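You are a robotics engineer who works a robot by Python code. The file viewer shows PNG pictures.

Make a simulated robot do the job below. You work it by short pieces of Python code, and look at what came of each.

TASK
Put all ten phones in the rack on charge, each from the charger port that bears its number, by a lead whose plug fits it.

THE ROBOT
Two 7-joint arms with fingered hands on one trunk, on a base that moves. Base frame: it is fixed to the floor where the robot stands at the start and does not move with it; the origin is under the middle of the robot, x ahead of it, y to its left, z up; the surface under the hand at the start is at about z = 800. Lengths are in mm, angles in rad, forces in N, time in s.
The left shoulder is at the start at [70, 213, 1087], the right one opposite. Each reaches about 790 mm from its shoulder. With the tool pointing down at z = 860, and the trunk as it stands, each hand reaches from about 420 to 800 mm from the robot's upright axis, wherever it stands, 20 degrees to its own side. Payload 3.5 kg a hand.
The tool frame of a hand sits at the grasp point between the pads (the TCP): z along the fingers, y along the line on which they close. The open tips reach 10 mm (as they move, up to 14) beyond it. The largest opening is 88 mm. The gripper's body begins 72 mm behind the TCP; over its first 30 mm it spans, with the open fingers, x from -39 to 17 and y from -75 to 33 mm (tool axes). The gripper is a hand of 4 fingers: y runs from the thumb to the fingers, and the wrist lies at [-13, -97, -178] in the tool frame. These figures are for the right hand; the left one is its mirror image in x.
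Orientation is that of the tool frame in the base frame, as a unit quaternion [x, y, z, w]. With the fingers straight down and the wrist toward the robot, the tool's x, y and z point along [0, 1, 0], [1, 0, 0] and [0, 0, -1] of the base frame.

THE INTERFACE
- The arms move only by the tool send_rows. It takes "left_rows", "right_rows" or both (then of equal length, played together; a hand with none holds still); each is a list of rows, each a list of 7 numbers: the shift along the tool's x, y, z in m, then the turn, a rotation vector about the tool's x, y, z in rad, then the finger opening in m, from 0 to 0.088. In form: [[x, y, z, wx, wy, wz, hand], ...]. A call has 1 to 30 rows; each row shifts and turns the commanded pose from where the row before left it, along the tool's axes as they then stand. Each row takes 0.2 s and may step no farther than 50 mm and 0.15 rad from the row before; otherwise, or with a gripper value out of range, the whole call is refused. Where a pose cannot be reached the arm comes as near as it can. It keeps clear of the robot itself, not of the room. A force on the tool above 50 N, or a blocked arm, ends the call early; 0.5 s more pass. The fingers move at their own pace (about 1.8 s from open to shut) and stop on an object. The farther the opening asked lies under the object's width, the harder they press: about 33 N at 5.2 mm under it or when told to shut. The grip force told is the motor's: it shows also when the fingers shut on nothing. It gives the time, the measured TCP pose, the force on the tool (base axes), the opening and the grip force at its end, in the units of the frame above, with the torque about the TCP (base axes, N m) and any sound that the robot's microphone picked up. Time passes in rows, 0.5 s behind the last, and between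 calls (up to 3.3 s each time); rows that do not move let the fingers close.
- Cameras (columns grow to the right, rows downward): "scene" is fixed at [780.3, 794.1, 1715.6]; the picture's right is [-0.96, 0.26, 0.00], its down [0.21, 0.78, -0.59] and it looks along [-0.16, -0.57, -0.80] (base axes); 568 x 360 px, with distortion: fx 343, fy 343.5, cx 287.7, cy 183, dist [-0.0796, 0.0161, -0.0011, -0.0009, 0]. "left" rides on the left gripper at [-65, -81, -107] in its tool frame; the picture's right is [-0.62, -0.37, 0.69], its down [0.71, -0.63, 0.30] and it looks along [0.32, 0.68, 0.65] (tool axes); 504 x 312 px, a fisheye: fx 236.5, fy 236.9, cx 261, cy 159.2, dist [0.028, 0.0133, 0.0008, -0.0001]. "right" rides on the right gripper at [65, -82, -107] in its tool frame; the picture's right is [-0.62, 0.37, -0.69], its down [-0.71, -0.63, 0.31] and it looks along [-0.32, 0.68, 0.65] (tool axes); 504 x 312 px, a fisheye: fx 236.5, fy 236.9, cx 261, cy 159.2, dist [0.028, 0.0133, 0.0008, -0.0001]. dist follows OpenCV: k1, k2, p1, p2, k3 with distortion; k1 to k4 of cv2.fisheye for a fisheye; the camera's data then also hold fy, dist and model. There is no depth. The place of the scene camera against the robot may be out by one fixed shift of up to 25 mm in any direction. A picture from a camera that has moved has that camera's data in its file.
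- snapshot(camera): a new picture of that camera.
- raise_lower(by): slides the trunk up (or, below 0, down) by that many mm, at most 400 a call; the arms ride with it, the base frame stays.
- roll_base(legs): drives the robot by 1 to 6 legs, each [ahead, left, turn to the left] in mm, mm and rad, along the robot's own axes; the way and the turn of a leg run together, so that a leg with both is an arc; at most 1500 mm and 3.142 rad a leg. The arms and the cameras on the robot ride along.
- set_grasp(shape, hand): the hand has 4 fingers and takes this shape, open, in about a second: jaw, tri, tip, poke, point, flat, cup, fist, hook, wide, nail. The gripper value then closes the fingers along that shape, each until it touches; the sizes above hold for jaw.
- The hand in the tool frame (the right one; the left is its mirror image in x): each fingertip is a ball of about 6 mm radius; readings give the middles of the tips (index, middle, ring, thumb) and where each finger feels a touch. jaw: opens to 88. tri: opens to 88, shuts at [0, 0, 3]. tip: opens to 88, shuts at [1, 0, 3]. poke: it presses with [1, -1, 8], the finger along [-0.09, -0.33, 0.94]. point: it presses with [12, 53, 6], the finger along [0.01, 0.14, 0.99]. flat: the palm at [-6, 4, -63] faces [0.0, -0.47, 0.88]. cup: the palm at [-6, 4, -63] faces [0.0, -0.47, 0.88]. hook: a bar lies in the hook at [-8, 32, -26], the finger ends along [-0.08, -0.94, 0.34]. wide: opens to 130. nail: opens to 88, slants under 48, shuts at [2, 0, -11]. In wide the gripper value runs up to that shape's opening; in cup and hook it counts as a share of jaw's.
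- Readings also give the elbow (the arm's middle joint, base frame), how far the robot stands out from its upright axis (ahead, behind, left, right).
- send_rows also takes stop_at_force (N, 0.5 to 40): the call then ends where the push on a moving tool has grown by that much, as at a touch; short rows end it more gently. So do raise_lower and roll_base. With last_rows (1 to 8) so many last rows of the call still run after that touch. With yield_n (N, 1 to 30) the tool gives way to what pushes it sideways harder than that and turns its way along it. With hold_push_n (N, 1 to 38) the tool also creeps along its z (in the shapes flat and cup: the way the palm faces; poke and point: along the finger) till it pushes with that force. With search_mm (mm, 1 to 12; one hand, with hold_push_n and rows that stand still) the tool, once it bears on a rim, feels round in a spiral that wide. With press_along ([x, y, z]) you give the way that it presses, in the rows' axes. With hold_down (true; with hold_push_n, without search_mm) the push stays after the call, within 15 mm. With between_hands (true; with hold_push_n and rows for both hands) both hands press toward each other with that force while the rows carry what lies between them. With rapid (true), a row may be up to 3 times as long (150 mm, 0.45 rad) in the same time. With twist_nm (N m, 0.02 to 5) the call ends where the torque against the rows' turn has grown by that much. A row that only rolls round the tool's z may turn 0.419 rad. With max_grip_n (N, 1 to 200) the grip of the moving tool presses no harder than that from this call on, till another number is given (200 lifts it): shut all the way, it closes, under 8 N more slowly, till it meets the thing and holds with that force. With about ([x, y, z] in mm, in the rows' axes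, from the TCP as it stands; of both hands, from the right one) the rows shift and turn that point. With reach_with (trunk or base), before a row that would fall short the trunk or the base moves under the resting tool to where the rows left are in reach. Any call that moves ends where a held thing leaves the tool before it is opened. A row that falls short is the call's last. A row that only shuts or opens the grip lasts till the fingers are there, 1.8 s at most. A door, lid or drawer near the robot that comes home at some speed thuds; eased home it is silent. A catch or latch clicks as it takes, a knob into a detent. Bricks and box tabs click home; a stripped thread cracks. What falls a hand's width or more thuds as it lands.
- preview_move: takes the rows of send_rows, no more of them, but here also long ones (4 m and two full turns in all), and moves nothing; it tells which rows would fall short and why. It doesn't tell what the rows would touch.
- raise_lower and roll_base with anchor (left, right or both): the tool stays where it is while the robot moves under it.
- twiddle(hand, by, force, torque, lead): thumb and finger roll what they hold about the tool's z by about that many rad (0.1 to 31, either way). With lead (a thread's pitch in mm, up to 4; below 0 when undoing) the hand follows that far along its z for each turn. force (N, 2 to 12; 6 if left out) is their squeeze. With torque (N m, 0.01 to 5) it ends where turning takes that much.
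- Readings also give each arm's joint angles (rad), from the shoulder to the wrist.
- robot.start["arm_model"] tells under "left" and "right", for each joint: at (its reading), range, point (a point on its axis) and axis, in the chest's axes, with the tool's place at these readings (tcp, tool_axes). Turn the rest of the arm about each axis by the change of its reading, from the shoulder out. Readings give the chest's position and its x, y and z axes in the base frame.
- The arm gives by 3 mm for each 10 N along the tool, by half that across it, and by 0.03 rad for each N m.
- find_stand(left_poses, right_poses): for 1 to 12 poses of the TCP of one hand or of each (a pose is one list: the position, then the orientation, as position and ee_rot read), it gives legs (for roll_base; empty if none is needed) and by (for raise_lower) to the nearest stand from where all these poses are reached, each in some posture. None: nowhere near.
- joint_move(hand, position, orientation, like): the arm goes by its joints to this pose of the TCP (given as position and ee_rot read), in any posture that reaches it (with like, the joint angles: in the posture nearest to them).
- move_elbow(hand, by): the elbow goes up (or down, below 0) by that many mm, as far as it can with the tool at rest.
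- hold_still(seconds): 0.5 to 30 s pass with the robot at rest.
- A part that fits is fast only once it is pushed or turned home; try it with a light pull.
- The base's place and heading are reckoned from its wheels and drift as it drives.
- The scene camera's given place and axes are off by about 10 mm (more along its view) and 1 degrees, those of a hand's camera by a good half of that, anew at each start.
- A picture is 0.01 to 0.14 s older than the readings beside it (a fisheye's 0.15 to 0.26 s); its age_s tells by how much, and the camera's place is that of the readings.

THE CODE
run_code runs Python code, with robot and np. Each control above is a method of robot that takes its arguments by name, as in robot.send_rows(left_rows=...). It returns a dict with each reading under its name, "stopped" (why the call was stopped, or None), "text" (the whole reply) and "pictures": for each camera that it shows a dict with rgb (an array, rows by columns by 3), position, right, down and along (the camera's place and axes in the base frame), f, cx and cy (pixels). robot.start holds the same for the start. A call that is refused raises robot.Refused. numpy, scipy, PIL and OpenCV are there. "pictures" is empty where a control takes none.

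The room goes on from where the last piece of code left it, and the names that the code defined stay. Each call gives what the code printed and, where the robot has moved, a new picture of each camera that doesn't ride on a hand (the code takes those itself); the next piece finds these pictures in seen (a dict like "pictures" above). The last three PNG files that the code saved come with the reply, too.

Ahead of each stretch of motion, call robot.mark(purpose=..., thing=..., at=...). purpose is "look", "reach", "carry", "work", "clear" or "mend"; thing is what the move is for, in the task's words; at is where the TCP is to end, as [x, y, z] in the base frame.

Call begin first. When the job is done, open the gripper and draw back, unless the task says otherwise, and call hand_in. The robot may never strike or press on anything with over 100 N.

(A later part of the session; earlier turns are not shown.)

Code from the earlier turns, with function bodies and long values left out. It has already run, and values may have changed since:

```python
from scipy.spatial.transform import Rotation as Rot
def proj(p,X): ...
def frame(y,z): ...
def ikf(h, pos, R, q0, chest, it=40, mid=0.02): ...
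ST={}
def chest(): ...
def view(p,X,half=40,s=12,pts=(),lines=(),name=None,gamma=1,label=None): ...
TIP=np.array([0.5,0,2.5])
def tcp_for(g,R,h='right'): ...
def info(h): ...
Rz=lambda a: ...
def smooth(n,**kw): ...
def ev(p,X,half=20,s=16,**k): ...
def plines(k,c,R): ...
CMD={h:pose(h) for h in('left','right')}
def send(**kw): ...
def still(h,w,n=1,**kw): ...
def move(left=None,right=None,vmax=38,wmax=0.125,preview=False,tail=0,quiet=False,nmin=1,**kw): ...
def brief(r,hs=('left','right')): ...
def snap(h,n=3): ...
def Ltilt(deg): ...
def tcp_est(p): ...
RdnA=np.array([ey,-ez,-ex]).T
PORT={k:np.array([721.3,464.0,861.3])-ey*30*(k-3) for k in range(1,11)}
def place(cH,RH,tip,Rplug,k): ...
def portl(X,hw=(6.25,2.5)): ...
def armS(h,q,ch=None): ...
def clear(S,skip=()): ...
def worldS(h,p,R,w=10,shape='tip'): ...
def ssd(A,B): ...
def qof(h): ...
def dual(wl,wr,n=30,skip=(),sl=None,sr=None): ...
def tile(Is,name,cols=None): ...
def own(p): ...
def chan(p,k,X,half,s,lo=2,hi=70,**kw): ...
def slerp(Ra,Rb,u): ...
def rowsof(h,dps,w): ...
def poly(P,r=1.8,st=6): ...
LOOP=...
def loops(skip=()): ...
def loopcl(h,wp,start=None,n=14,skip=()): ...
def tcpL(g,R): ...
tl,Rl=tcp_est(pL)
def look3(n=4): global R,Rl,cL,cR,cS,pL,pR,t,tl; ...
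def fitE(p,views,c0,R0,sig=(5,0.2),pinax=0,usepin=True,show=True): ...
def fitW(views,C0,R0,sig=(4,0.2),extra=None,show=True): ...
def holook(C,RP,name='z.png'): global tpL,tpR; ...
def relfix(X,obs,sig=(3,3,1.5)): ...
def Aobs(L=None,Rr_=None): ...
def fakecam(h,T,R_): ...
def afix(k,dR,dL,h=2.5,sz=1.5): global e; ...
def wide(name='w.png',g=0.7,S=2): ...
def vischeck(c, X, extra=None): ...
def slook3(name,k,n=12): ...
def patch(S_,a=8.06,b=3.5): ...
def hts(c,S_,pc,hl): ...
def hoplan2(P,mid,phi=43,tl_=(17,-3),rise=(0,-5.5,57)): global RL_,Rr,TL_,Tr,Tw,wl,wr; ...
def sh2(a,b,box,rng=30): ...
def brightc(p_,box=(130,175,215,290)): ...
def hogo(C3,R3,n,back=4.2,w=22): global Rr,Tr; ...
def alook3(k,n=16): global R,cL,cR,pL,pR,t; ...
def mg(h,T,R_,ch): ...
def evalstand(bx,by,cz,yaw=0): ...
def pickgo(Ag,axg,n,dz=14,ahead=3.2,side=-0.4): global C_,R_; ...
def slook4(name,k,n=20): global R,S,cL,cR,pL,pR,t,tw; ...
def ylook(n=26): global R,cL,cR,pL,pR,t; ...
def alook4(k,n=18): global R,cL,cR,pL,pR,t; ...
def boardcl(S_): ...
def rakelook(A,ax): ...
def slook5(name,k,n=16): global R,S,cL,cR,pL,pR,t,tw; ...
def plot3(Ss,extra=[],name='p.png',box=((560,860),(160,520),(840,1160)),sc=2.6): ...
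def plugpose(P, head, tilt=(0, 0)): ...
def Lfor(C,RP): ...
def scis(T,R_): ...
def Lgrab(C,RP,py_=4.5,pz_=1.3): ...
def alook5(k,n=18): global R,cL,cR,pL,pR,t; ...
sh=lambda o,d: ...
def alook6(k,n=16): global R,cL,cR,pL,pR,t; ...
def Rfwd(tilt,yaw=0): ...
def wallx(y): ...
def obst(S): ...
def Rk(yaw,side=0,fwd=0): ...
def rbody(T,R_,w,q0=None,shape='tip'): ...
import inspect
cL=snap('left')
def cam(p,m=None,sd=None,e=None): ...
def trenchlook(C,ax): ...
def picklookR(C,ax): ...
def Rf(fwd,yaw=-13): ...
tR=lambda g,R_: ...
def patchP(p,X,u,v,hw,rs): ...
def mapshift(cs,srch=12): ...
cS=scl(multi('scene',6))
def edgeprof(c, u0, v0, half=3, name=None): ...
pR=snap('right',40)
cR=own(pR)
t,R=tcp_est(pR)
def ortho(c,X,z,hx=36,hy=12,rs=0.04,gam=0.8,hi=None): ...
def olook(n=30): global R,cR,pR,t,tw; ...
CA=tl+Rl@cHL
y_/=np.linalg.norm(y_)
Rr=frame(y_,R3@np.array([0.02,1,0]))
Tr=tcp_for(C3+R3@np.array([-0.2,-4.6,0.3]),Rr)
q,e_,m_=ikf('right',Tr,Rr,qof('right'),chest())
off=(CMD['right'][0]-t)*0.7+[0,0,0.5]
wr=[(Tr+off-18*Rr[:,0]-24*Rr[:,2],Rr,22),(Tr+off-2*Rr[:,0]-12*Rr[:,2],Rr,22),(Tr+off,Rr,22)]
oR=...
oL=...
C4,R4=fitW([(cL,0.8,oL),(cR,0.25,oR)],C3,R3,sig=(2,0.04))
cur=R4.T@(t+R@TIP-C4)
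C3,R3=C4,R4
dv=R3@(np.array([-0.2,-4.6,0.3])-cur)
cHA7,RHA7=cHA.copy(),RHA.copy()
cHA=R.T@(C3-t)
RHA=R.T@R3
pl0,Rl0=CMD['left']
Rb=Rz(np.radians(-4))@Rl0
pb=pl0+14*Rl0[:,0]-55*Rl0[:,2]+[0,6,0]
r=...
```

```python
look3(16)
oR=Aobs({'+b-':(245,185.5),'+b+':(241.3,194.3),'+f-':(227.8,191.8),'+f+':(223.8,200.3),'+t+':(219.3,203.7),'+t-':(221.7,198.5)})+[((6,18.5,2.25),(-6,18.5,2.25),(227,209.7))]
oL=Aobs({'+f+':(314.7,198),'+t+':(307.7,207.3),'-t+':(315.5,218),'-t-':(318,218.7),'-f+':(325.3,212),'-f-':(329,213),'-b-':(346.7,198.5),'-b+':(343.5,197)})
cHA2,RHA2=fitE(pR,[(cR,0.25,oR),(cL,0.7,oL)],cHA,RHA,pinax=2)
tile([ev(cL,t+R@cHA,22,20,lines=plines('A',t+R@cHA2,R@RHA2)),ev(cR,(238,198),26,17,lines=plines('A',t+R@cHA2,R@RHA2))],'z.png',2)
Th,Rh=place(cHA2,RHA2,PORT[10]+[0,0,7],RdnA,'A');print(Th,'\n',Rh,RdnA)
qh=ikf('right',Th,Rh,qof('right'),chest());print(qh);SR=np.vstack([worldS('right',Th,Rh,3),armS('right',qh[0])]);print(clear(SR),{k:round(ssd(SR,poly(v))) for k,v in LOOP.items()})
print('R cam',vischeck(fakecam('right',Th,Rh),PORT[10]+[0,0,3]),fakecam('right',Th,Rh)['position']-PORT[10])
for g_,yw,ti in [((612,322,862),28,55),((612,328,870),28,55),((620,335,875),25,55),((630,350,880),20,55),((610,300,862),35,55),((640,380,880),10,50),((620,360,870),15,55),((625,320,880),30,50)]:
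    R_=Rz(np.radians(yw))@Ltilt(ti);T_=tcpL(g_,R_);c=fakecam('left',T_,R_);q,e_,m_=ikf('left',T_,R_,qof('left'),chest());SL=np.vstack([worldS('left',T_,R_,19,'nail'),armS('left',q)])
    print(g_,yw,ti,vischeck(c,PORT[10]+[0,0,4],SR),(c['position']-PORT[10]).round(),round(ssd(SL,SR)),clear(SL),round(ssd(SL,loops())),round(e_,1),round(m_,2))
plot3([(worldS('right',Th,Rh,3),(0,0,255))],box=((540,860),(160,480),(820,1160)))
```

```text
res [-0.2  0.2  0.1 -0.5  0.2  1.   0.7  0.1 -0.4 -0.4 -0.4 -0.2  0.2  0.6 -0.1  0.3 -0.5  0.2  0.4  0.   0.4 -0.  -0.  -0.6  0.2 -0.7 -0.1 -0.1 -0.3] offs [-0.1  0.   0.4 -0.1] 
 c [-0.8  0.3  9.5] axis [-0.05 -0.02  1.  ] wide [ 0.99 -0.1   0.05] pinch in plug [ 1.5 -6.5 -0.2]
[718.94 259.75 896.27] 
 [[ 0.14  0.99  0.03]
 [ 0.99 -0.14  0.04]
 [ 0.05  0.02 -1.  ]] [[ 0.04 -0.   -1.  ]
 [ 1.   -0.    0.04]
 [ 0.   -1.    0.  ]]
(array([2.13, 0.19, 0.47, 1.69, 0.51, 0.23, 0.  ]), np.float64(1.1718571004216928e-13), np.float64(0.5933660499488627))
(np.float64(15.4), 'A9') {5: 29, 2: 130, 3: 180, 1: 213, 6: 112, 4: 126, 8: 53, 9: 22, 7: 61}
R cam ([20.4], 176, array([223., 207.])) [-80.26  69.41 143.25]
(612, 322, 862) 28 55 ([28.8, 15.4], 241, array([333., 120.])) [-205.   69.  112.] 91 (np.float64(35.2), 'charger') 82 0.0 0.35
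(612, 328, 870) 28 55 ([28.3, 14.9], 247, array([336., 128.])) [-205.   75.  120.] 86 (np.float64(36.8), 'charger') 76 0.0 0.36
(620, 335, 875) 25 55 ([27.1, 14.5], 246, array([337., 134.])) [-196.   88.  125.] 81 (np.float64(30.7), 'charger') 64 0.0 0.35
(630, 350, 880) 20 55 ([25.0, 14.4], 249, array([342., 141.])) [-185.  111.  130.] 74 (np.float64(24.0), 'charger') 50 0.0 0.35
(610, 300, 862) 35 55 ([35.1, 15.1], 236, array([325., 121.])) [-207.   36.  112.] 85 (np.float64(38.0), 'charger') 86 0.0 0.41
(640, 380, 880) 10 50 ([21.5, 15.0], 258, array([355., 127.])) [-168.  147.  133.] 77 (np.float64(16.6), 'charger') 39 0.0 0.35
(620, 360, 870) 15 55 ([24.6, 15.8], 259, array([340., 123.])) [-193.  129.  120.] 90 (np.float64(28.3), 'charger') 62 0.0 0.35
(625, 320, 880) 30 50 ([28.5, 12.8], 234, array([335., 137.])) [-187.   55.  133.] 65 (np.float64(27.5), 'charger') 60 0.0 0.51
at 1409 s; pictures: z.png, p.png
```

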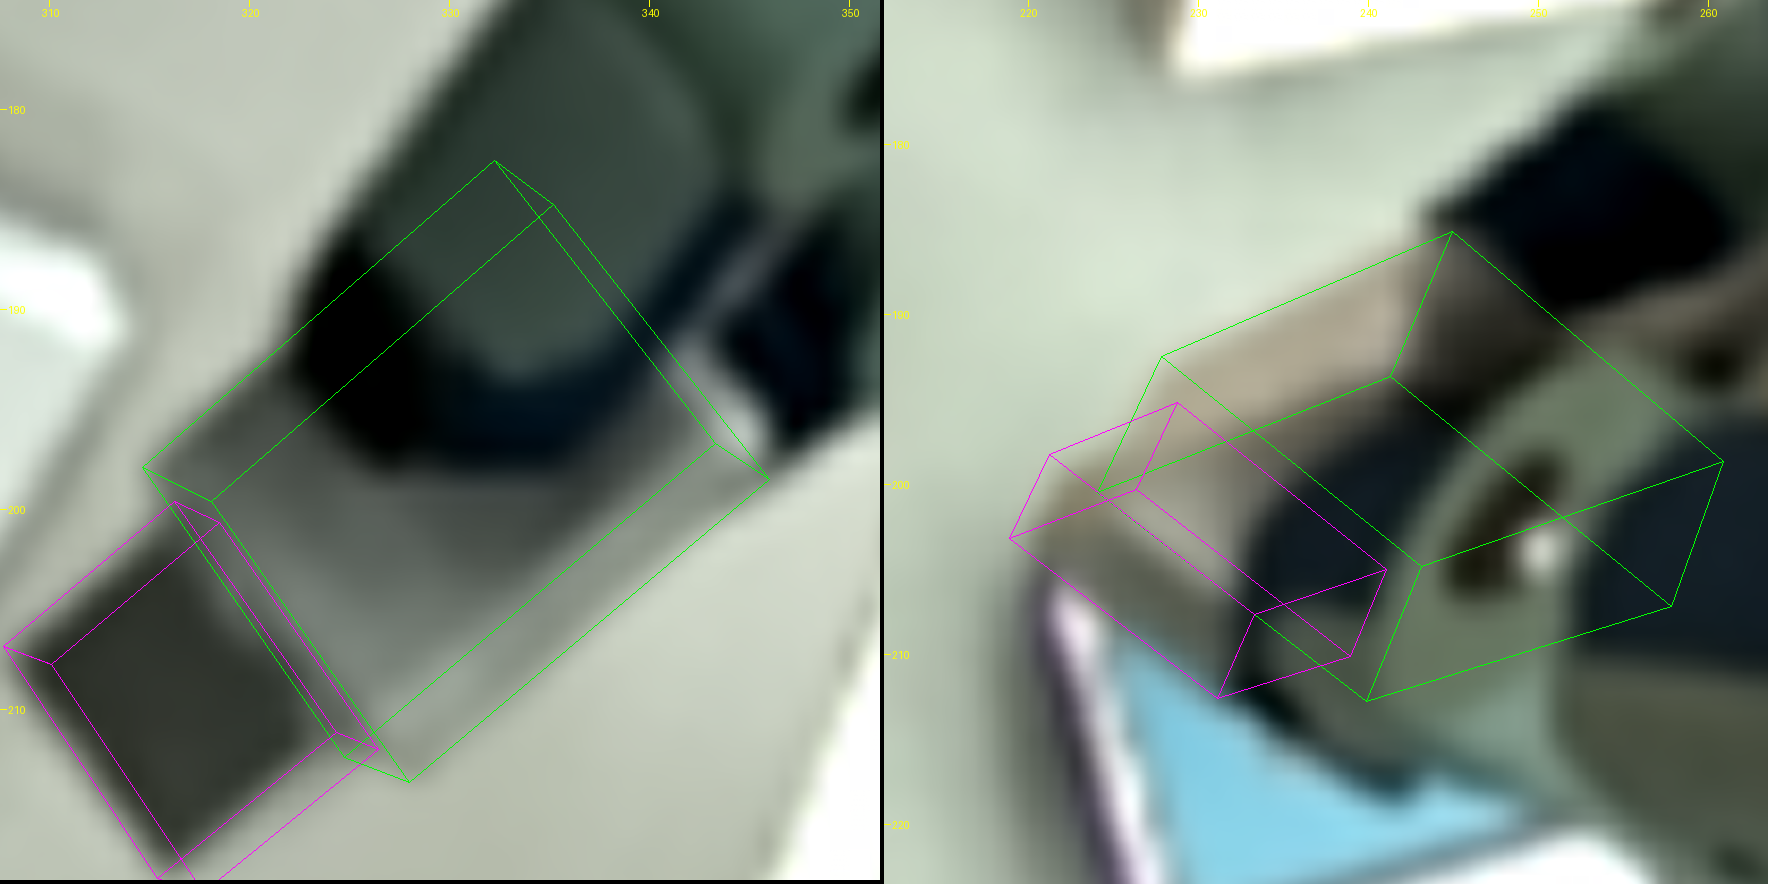

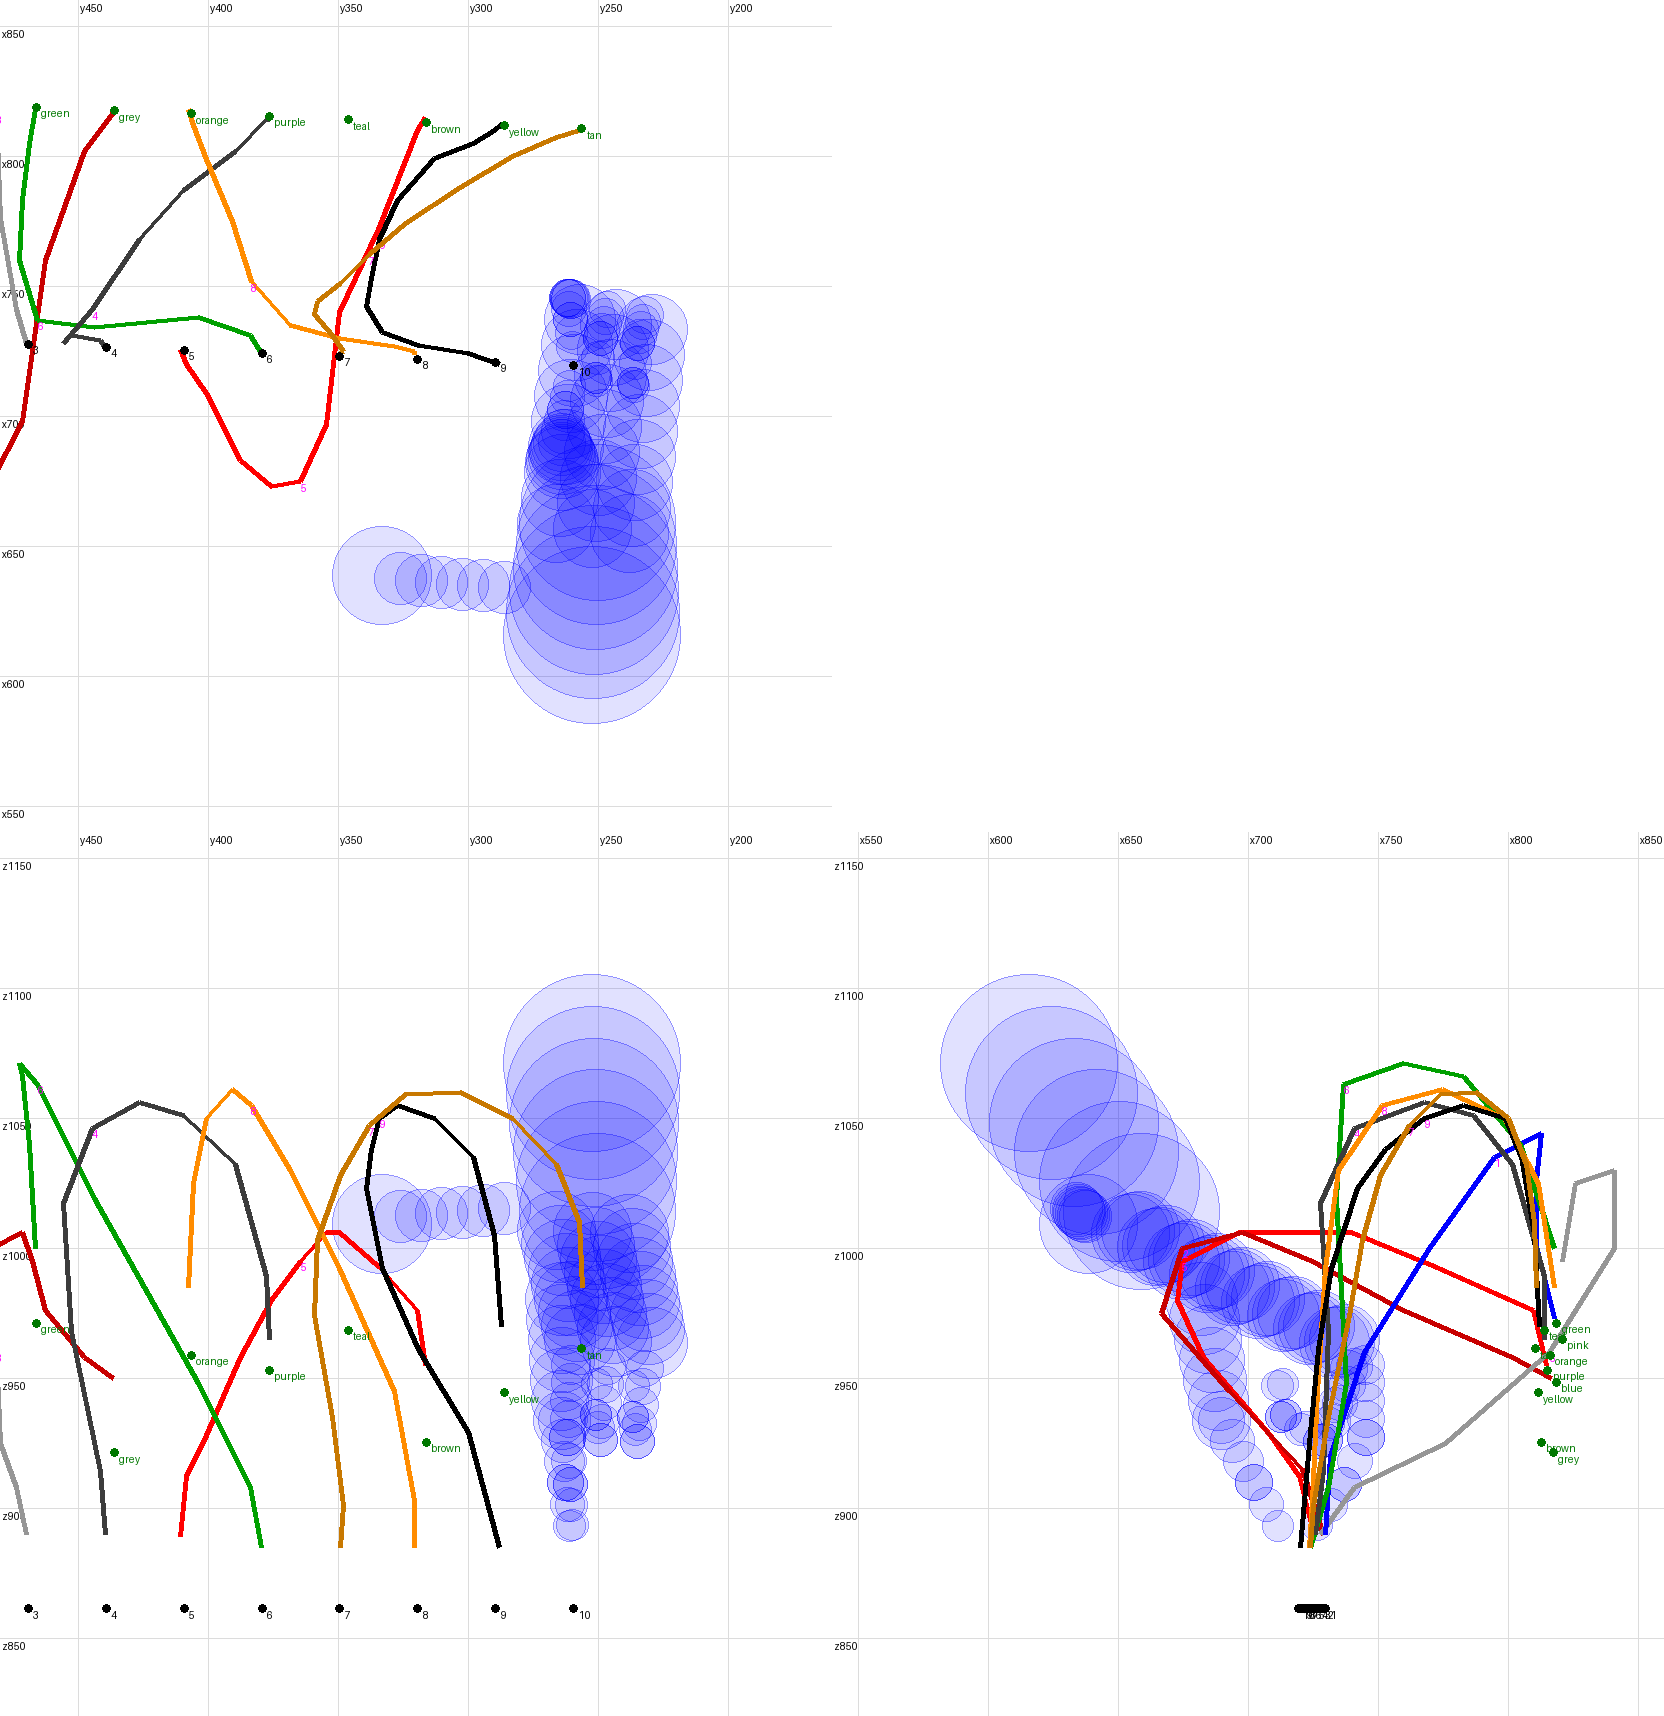

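```python
cHA=(cHA+cHA2)/2;RHA=RHA2
Th,Rh=place(cHA,RHA,PORT[10]+[0,0,7],RdnA,'A')
RLw=Rz(np.radians(28))@Ltilt(55);TLw=tcpL((614,322,862),RLw)
p0,R0=CMD['right'];pl0,Rl0=CMD['left'];print(p0,pl0,TLw,Th)
wl=[(np.array([620,325,1040.]),slerp(Rl0,RLw,.3),24),(np.array([580,342,945.]),slerp(Rl0,RLw,.75),21),(TLw+[-14,8,26],RLw,19),(TLw+[-3,2,5],RLw,19),(TLw,RLw,19)]
wr=[(np.array([706,236,1085.]),slerp(R0,Rh,.35),0),(np.array([709,240,1020.]),slerp(R0,Rh,.8),0),(np.array([713,250,955.]),Rh,0),(Th+[-3,-2,24],Rh,0),(Th+[-1,0,8],Rh,0)]
T=dual(wl,wr);print(loopcl('right',wr,n=20),loopcl('left',wl))
tx=move(left=wl,right=wr,preview=True,nmin=19)
```

```text
[ 703.2   238.23 1114.  ] [ 676.81  282.39 1093.46] [617.35 315.07 854.17] [719.36 259.56 895.93]
mutual 38 at 0; dist [ 55.  80. 105. 130. 143. 157. 171. 171. 156. 142. 126.]
  left clear 33.3 ('charger', 1.0) ikerr 0.0 margin 0.34 [ 1.65 -0.02  0.82  1.83  0.45  1.16  0.75]
  right clear 18.2 ('A9', 1.0) ikerr 0.0 margin 0.44 [2.15 0.2  0.48 1.7  0.52 0.22 0.  ]
[109, 106, 104, 102, 99, 98, 94, 90, 86, 82, 77, 73, 70, 66, 64, 57, 46, 38, 30, 24] [72, 68, 63, 59, 60, 51, 50, 56, 64, 68, 70, 74, 76, 80]
19 every row is in reach
left fingertips at the last pose, as now bent (base frame): [[632.0, 332.0, 860.0], [598.0, 349.0, 870.0], [590.0, 359.0, 862.0], [595.0, 315.0, 861.0]]
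right fingertips at the last pose, as now bent (base frame): [[728.0, 258.0, 900.0], [715.0, 249.0, 952.0], [711.0, 236.0, 957.0], [712.0, 259.0, 900.0]]
at 1413 s; pictures: scene
```

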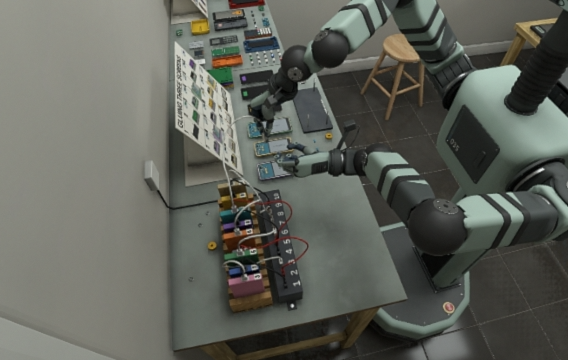

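```python
wr=[(np.array([706,236,1085.]),slerp(R0,Rh,.35),0),(np.array([709,240,1025.]),slerp(R0,Rh,.8),0),(np.array([713,249,965.]),Rh,0),(Th+[-3,-4,38],Rh,0)]
robot.mark(purpose='carry',thing='large plug of the lead for phone 10, to port 10',at=Th.round().tolist())
r=smooth(18,left=wl,right=wr,tail=3);print(r.get('heard'));info('right')
look3(5);wide()
X=t+R@(cHA+RHA[:,1]*8)
tile([view(cS,(255,195),48,10,gamma=0.8),ev(cR,(238,198),26,17,lines=plines('A',t+R@cHA,R@RHA)),ev(cL,X,22,20,lines=plines('A',t+R@cHA,R@RHA)),ev(cL,PORT[10],22,20,lines=[portl(PORT[10])])],'z.png',2)
```

```text
t 1417.4 stopped=None
 left p=[617.8, 316.0, 851.9] F=[-0.13, -0.52, -0.18] w=19.4 g=0.0 q=[ 1.67 -0.04  0.8   1.84  0.46  1.16  0.8 ]
 right p=[715.4, 255.4, 933.4] F=[-0.18, 0.07, 0.11] w=0.2 g=6.9 q=[2.23 0.23 0.49 1.75 0.54 0.18 0.  ]
   touch [[-0.4, 4.7, 4.5], None, None, [0.3, -3.2, 3.0]]
  err left [ 0.5  0.9 -2.3] [-0.1  0.  -0.2]
  err right [-1.  -0.2 -0.5] [-0.  -0.3 -0.1]
None
  tips [[0.9, 8.2, 3.9], [1.1, -8.1, 2.2]] mid [715.7 256.5 930.4] touch [[-0.4, 4.7, 4.5], None, None, [0.3, -3.2, 3.0]]
at 1417 s; pictures: scene, w.png, z.png
```

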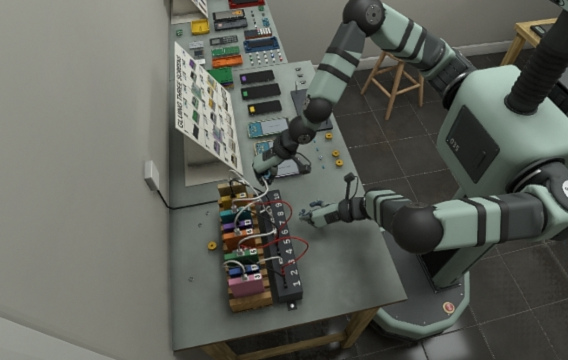

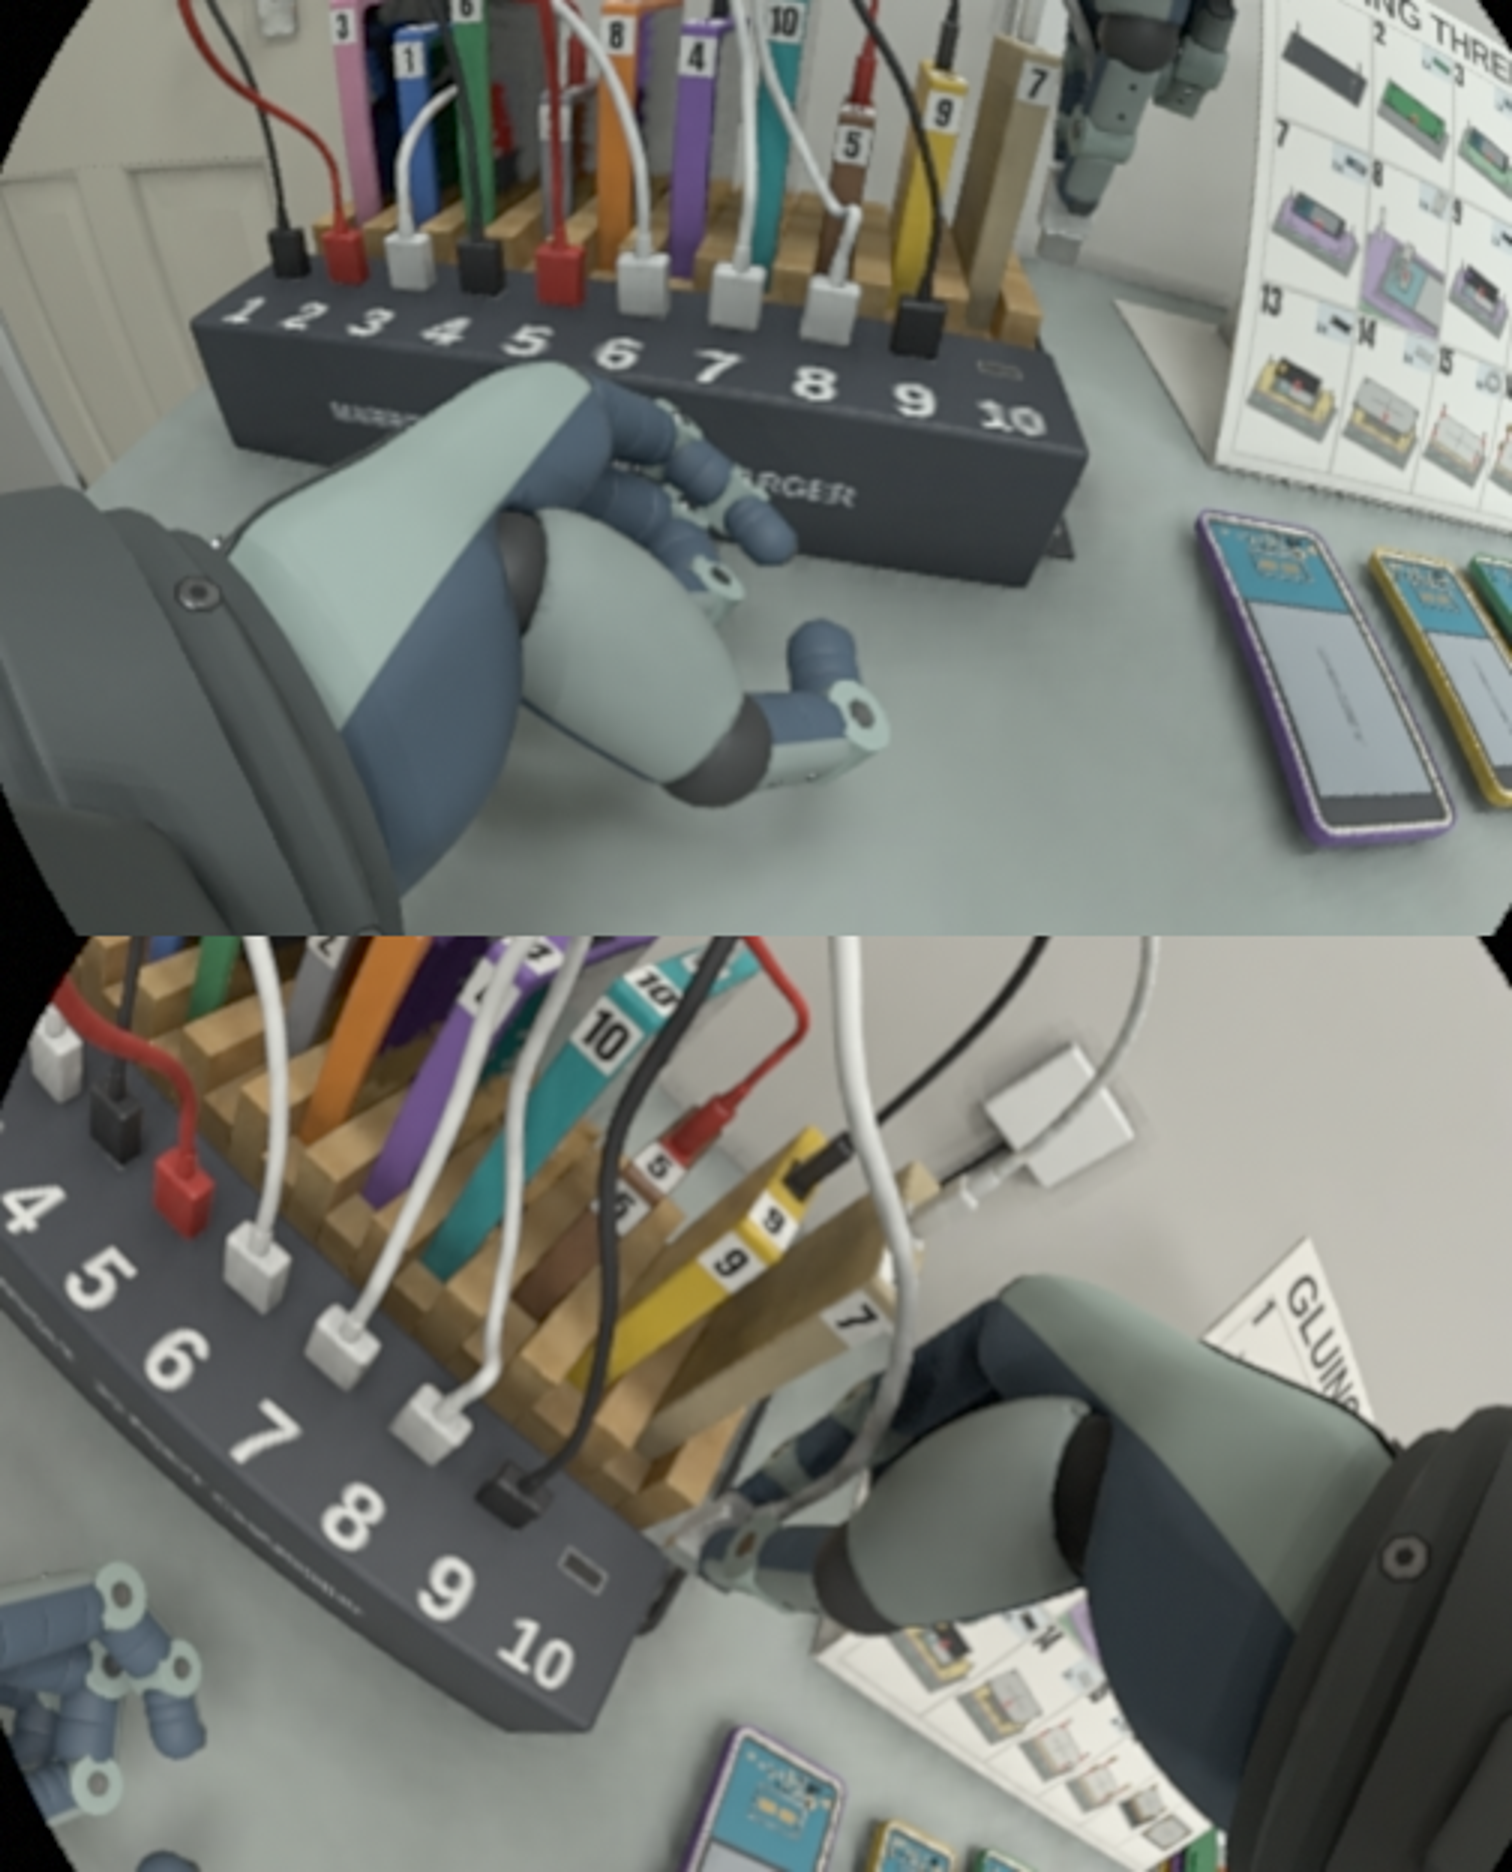

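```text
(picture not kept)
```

```python
look3(12)
ls=[portl(PORT[10])];X=t+R@(cHA+RHA[:,1]*14)
tile([ev(cR,PORT[10],14,33,lines=ls),ev(cL,PORT[10],12,38,lines=ls),view(cR,(228,202),14,33,gamma=1.0,lines=plines('A',t+R@cHA,R@RHA)),view(cL,X,14,33,gamma=1.0,lines=plines('A',t+R@cHA,R@RHA))],'z.png',2)
print(proj(cR,PORT[10]),proj(cL,PORT[10]));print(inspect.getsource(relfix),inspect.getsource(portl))
```

```text
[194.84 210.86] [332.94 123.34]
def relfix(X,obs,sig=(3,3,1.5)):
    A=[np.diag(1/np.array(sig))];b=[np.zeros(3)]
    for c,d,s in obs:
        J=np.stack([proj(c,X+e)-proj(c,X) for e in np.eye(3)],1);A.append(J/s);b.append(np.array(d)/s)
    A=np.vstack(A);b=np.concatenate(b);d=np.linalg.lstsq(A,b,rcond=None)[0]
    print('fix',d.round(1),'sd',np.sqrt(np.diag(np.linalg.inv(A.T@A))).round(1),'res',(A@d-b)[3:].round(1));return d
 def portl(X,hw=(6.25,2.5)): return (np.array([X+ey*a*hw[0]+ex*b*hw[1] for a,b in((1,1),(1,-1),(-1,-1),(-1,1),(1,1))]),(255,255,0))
at 1417 s; pictures: z.png
```

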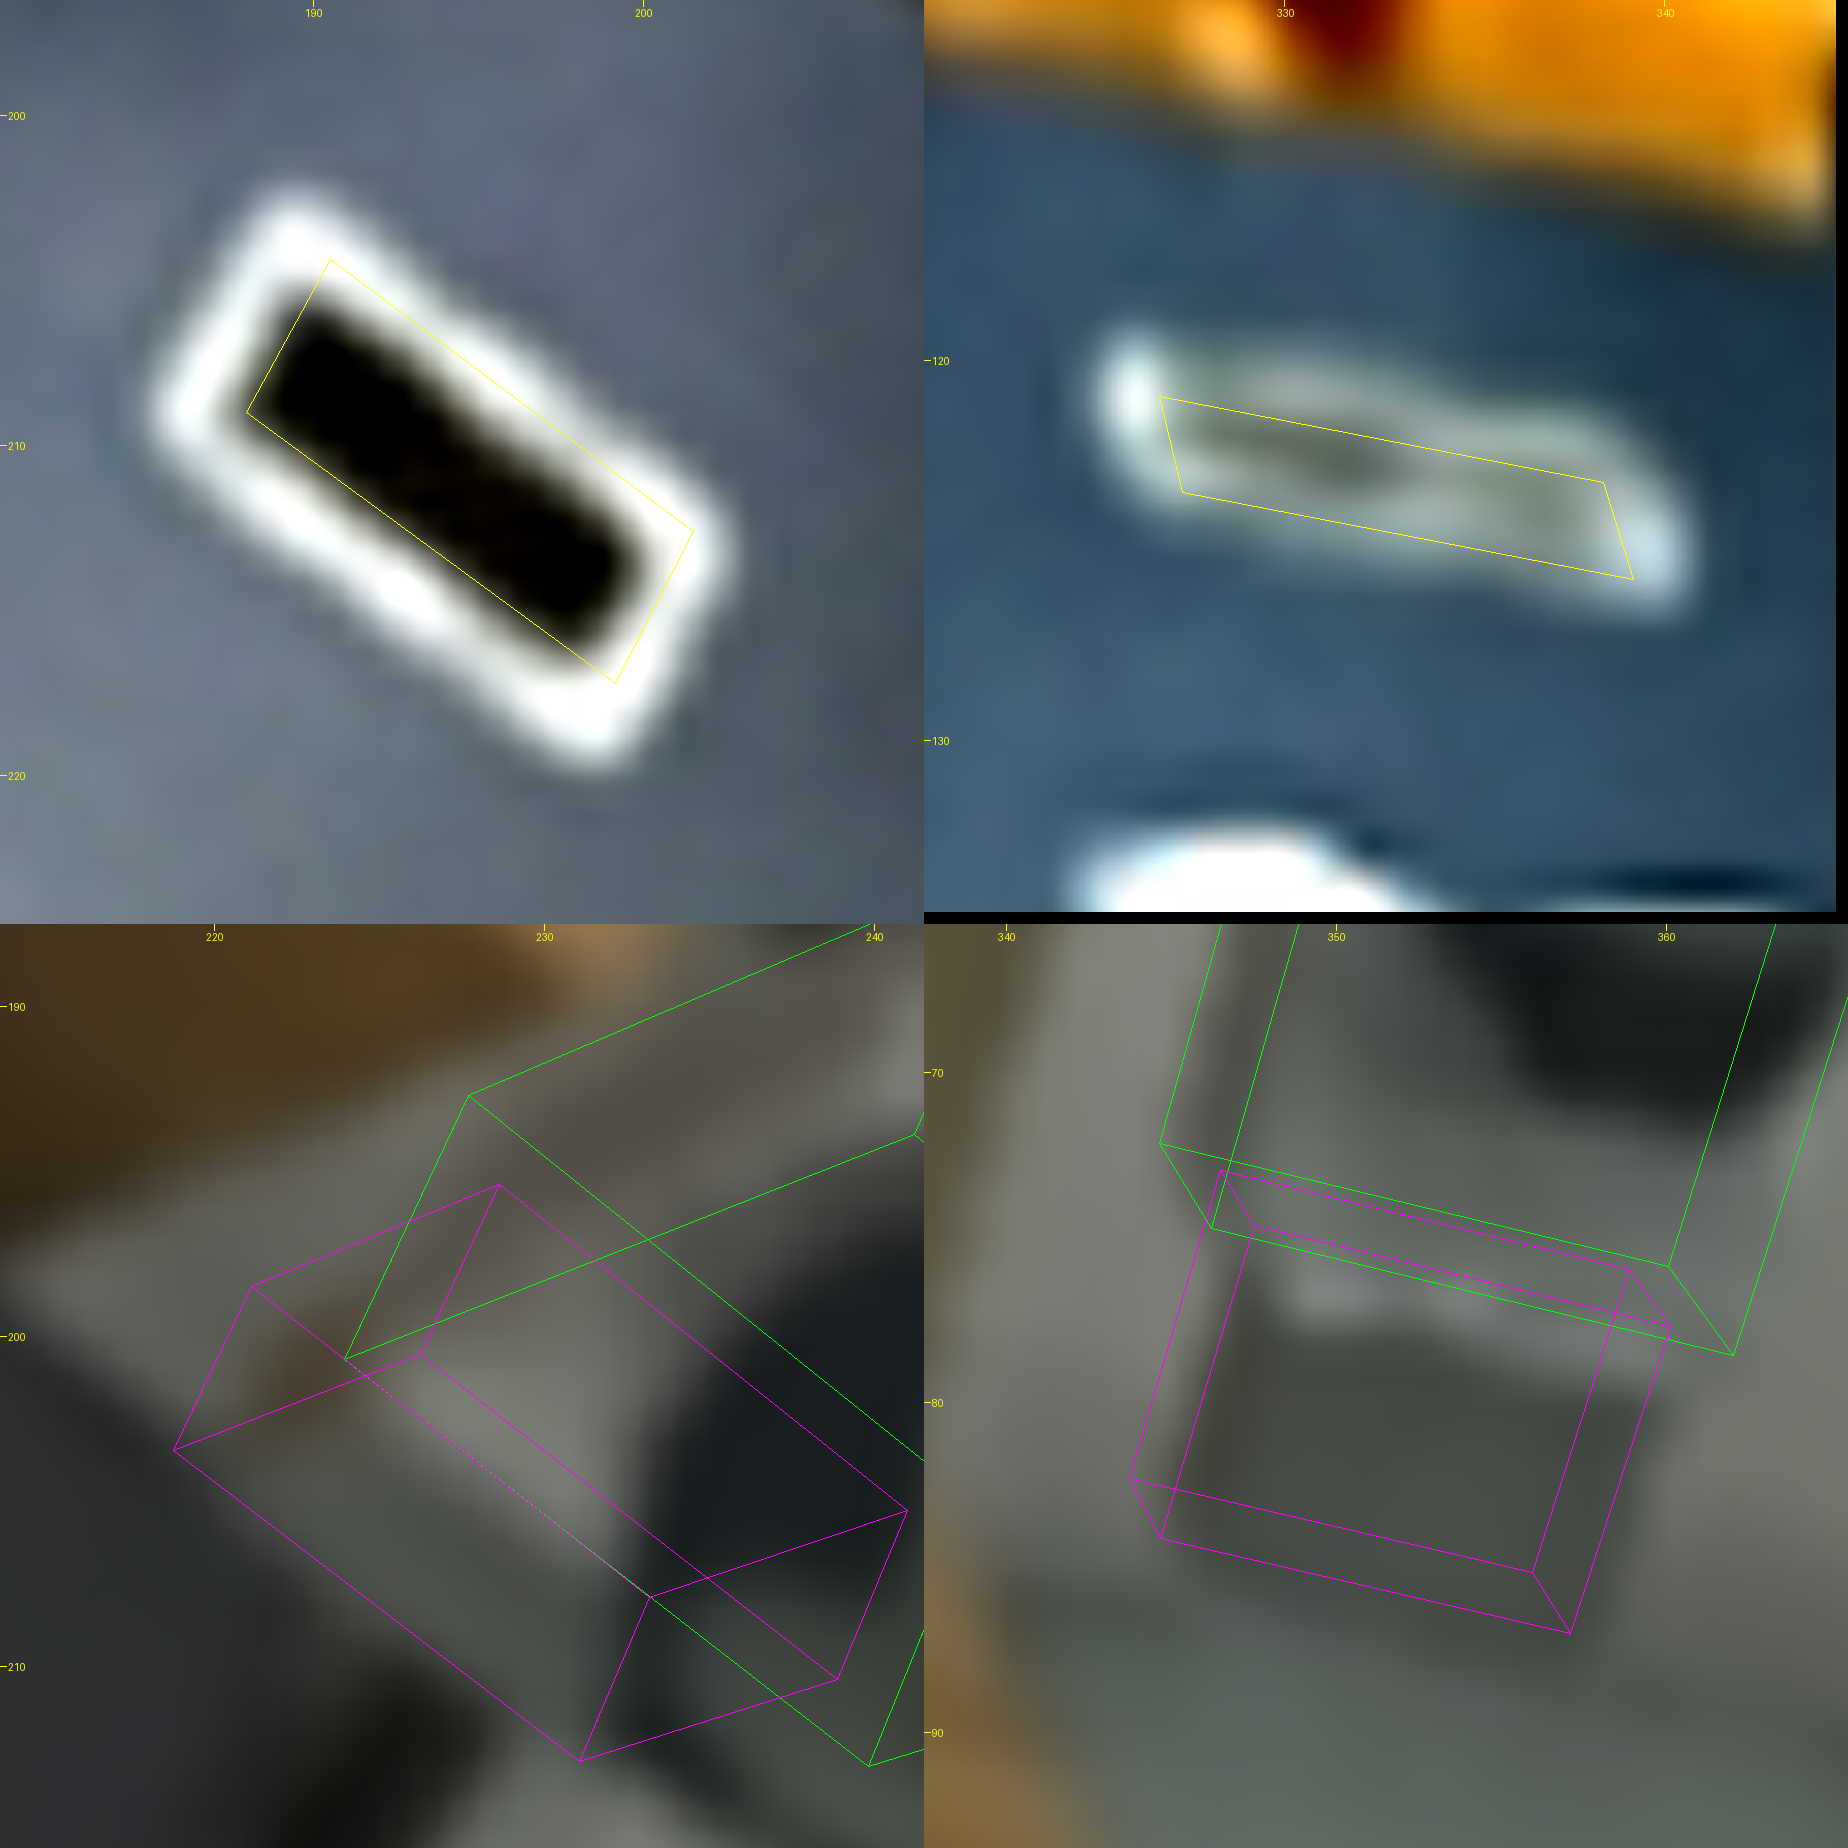

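```python
d=relfix(PORT[10]+[0,0,3],[(cR,(1.0,0.1),0.4),(cL,(0.7,1.4),0.5)],sig=(3,3,1.5))
off=CMD['right'][0]-t;Tg=Th+off*0.8-d+[0,0,-3];print(off,Tg)
r=move(right=[(Tg+[-1,-1,14],Rh,0),(Tg+[0,0,4],Rh,0),(Tg,Rh,0)],nmin=7,tail=4);print(r.get('heard'));info('right')
alook5(10)
for c in (cR,cL): print(np.stack([proj(c,PORT[10]+e_)-proj(c,PORT[10]) for e_ in np.eye(3)],1))
```

```text
fix [ 1.1 -1.5 -1.7] sd [0.6 0.4 0.7] res [-0.2  0.2  0.  -0.6]
[ 0.66 -0.48  0.52] [718.74 260.64 895.01]
t 1419.7 stopped=None
 right p=[719.5, 259.1, 895.2] F=[0.09, -0.05, -0.05] w=0.2 g=6.9 q=[2.13 0.2  0.48 1.7  0.51 0.24 0.  ]
   touch [[-0.4, 4.2, 3.4], None, None, [0.2, -3.1, 3.3]]
  err right [ 0.8 -1.5  0.2] [-0.  -0.3 -0.1]
None
  tips [[0.9, 8.2, 3.9], [1.1, -8.1, 2.2]] mid [719.8 260.2 892.2] touch [[-0.4, 4.2, 3.4], None, None, [0.2, -3.1, 3.3]]
tip-port [ 0.8 -0.4  5.9] port px [220.8 208. ] [332.9 123.5]
[[ 0.46 -1.02  0.76]
 [-1.11 -0.73 -0.28]]
[[-0.18 -0.94  0.28]
 [-0.51 -0.16 -0.84]]
at 1420 s; pictures: scene, z.png
```

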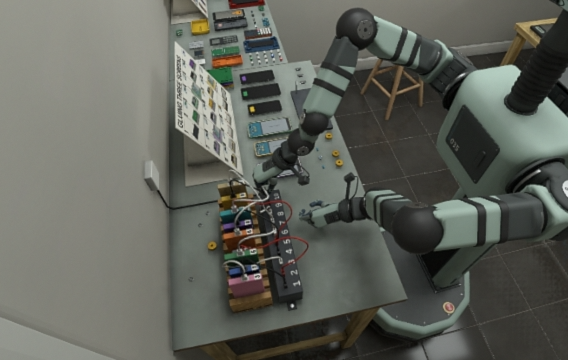

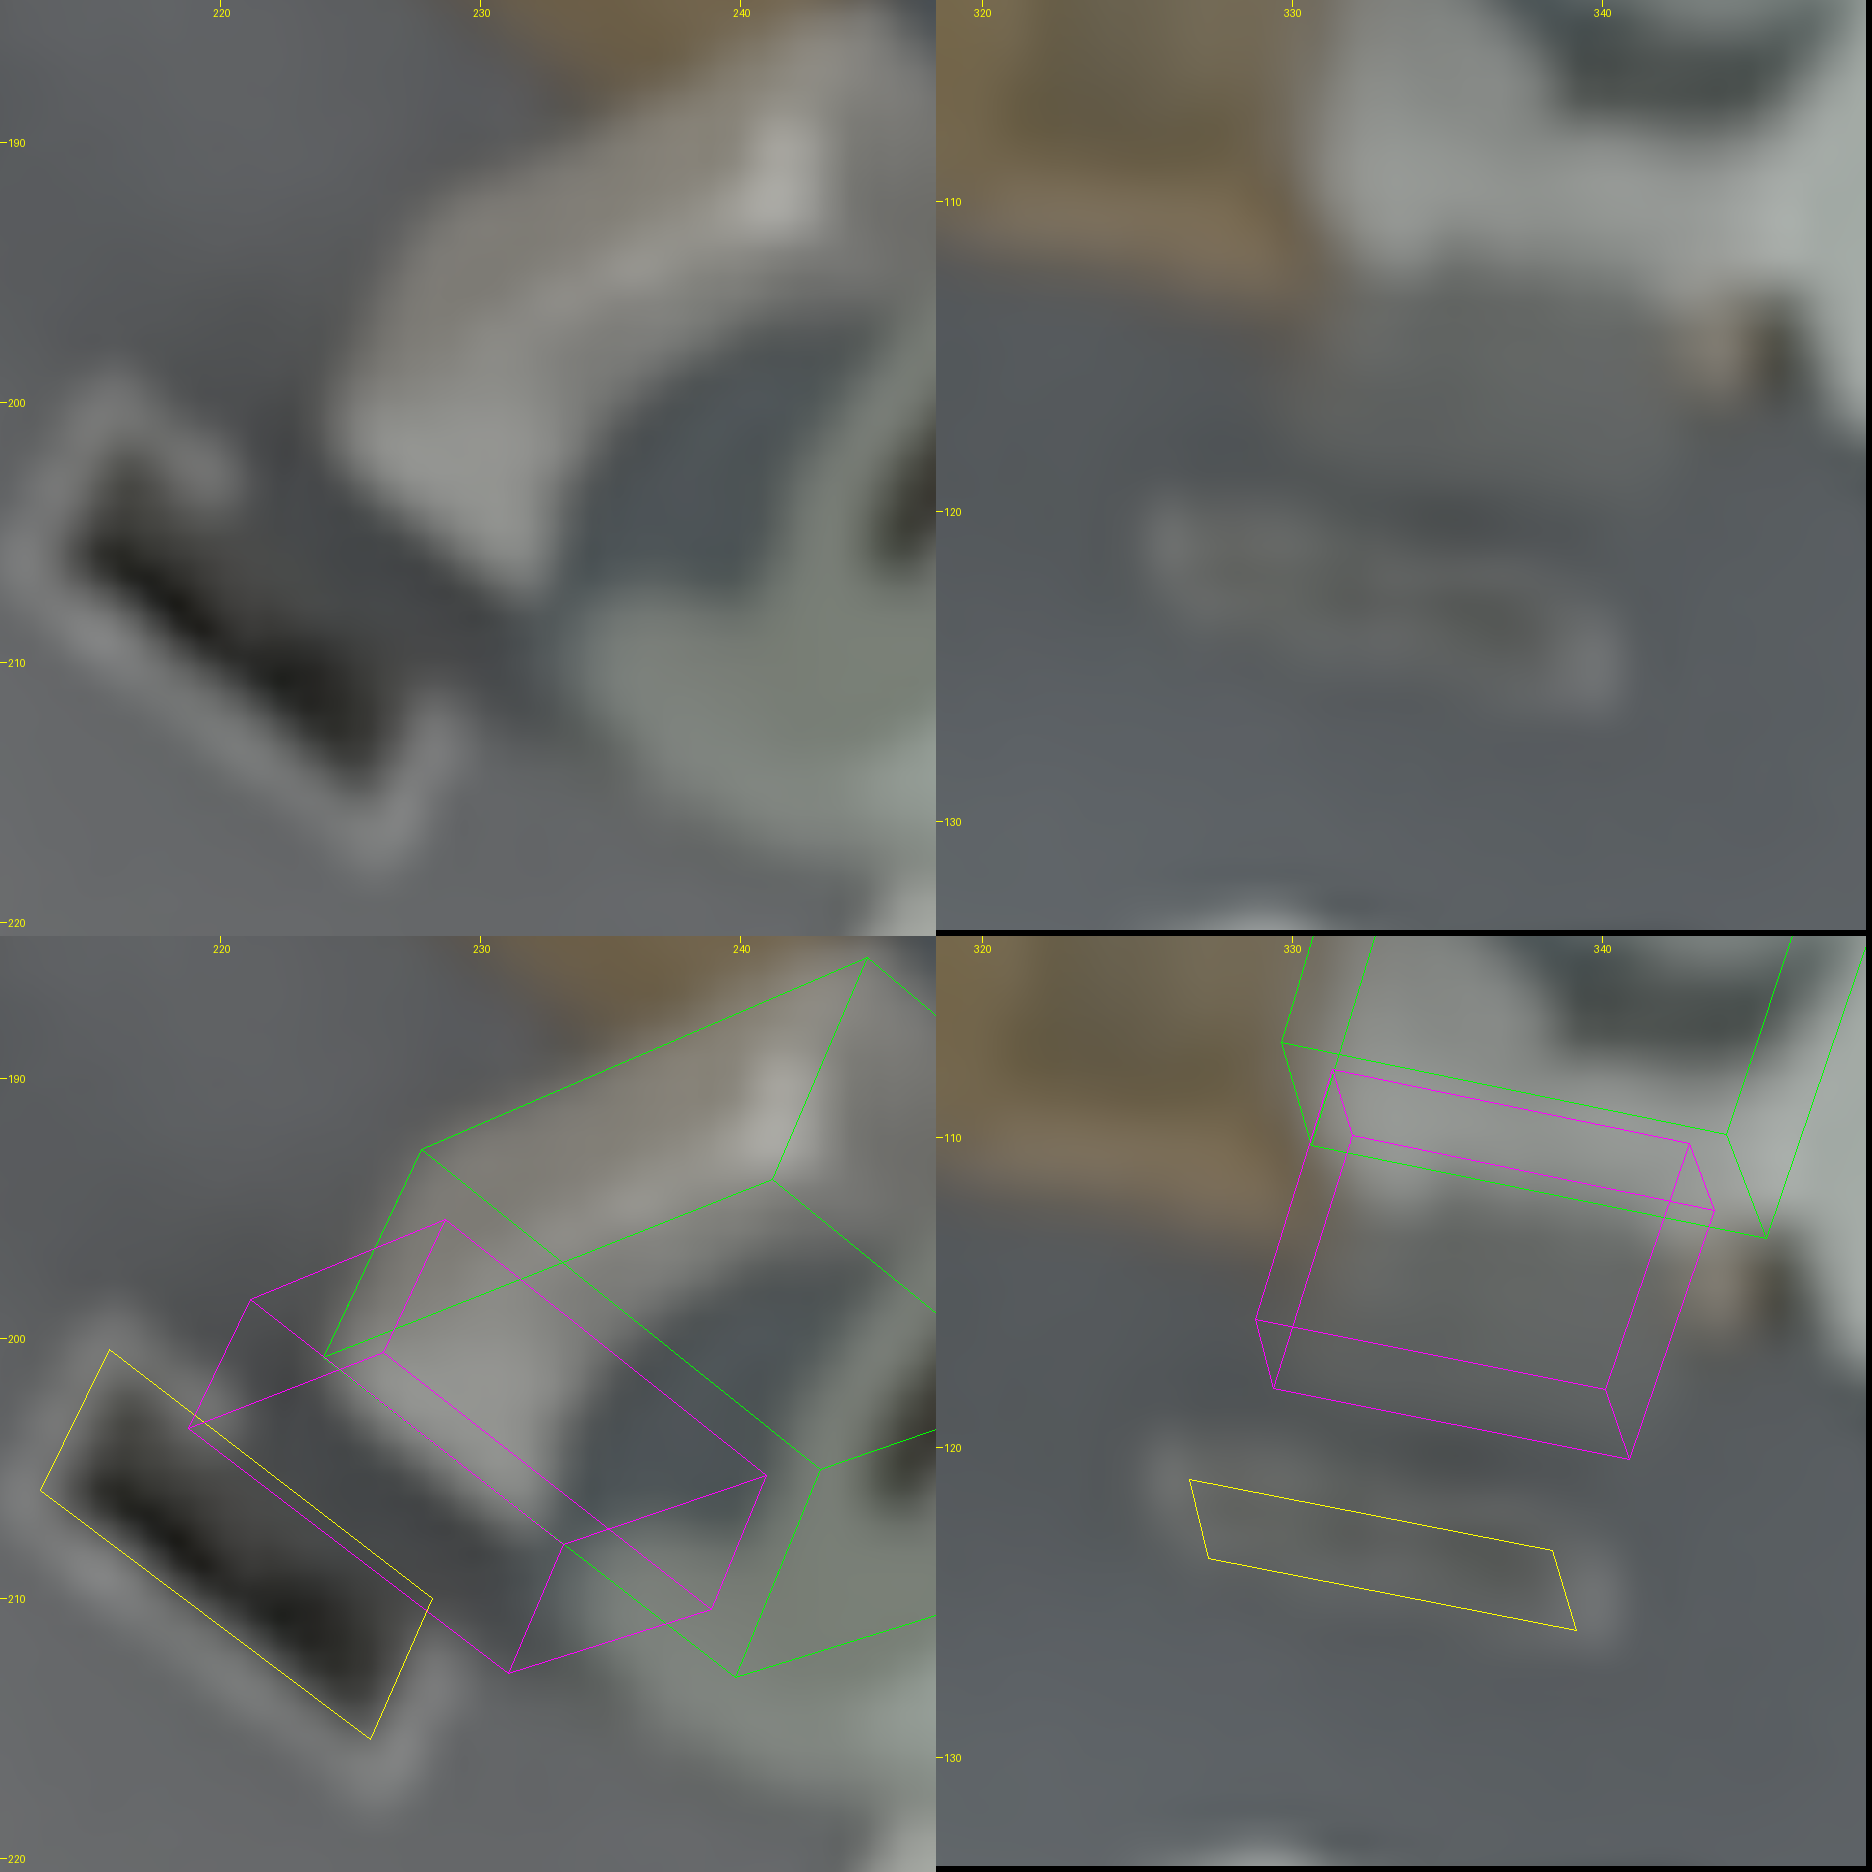

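```python
pR=snap('right',24);cR=own(pR);pL=snap('left',24);cL=own(pL);t,R=tcp_est(pR)
X=PORT[10]+[0,0,7];ls=[portl(PORT[10])]+plines('A',t+R@cHA,R@RHA)
tile([chan(cR,(.3,.4,.3),(226,203),16,29,lo=1,hi=80),chan(cL,(.6,.4,-.2),X,15,31,lo=1,hi=80),ev(cR,(226,203),16,29,lines=ls),ev(cL,X,15,31,lines=ls)],'z.png',2)
e=afix(10,(0.7,0.5),(0.8,1.6),sz=1.5)
```

```text
fix [ 1.  -1.6 -1.9] sd [0.6 0.4 0.6] res [-0.1  0.3 -0.  -0.6]
e [ 1.7 -2.   4. ]
at 1420 s; pictures: z.png
```

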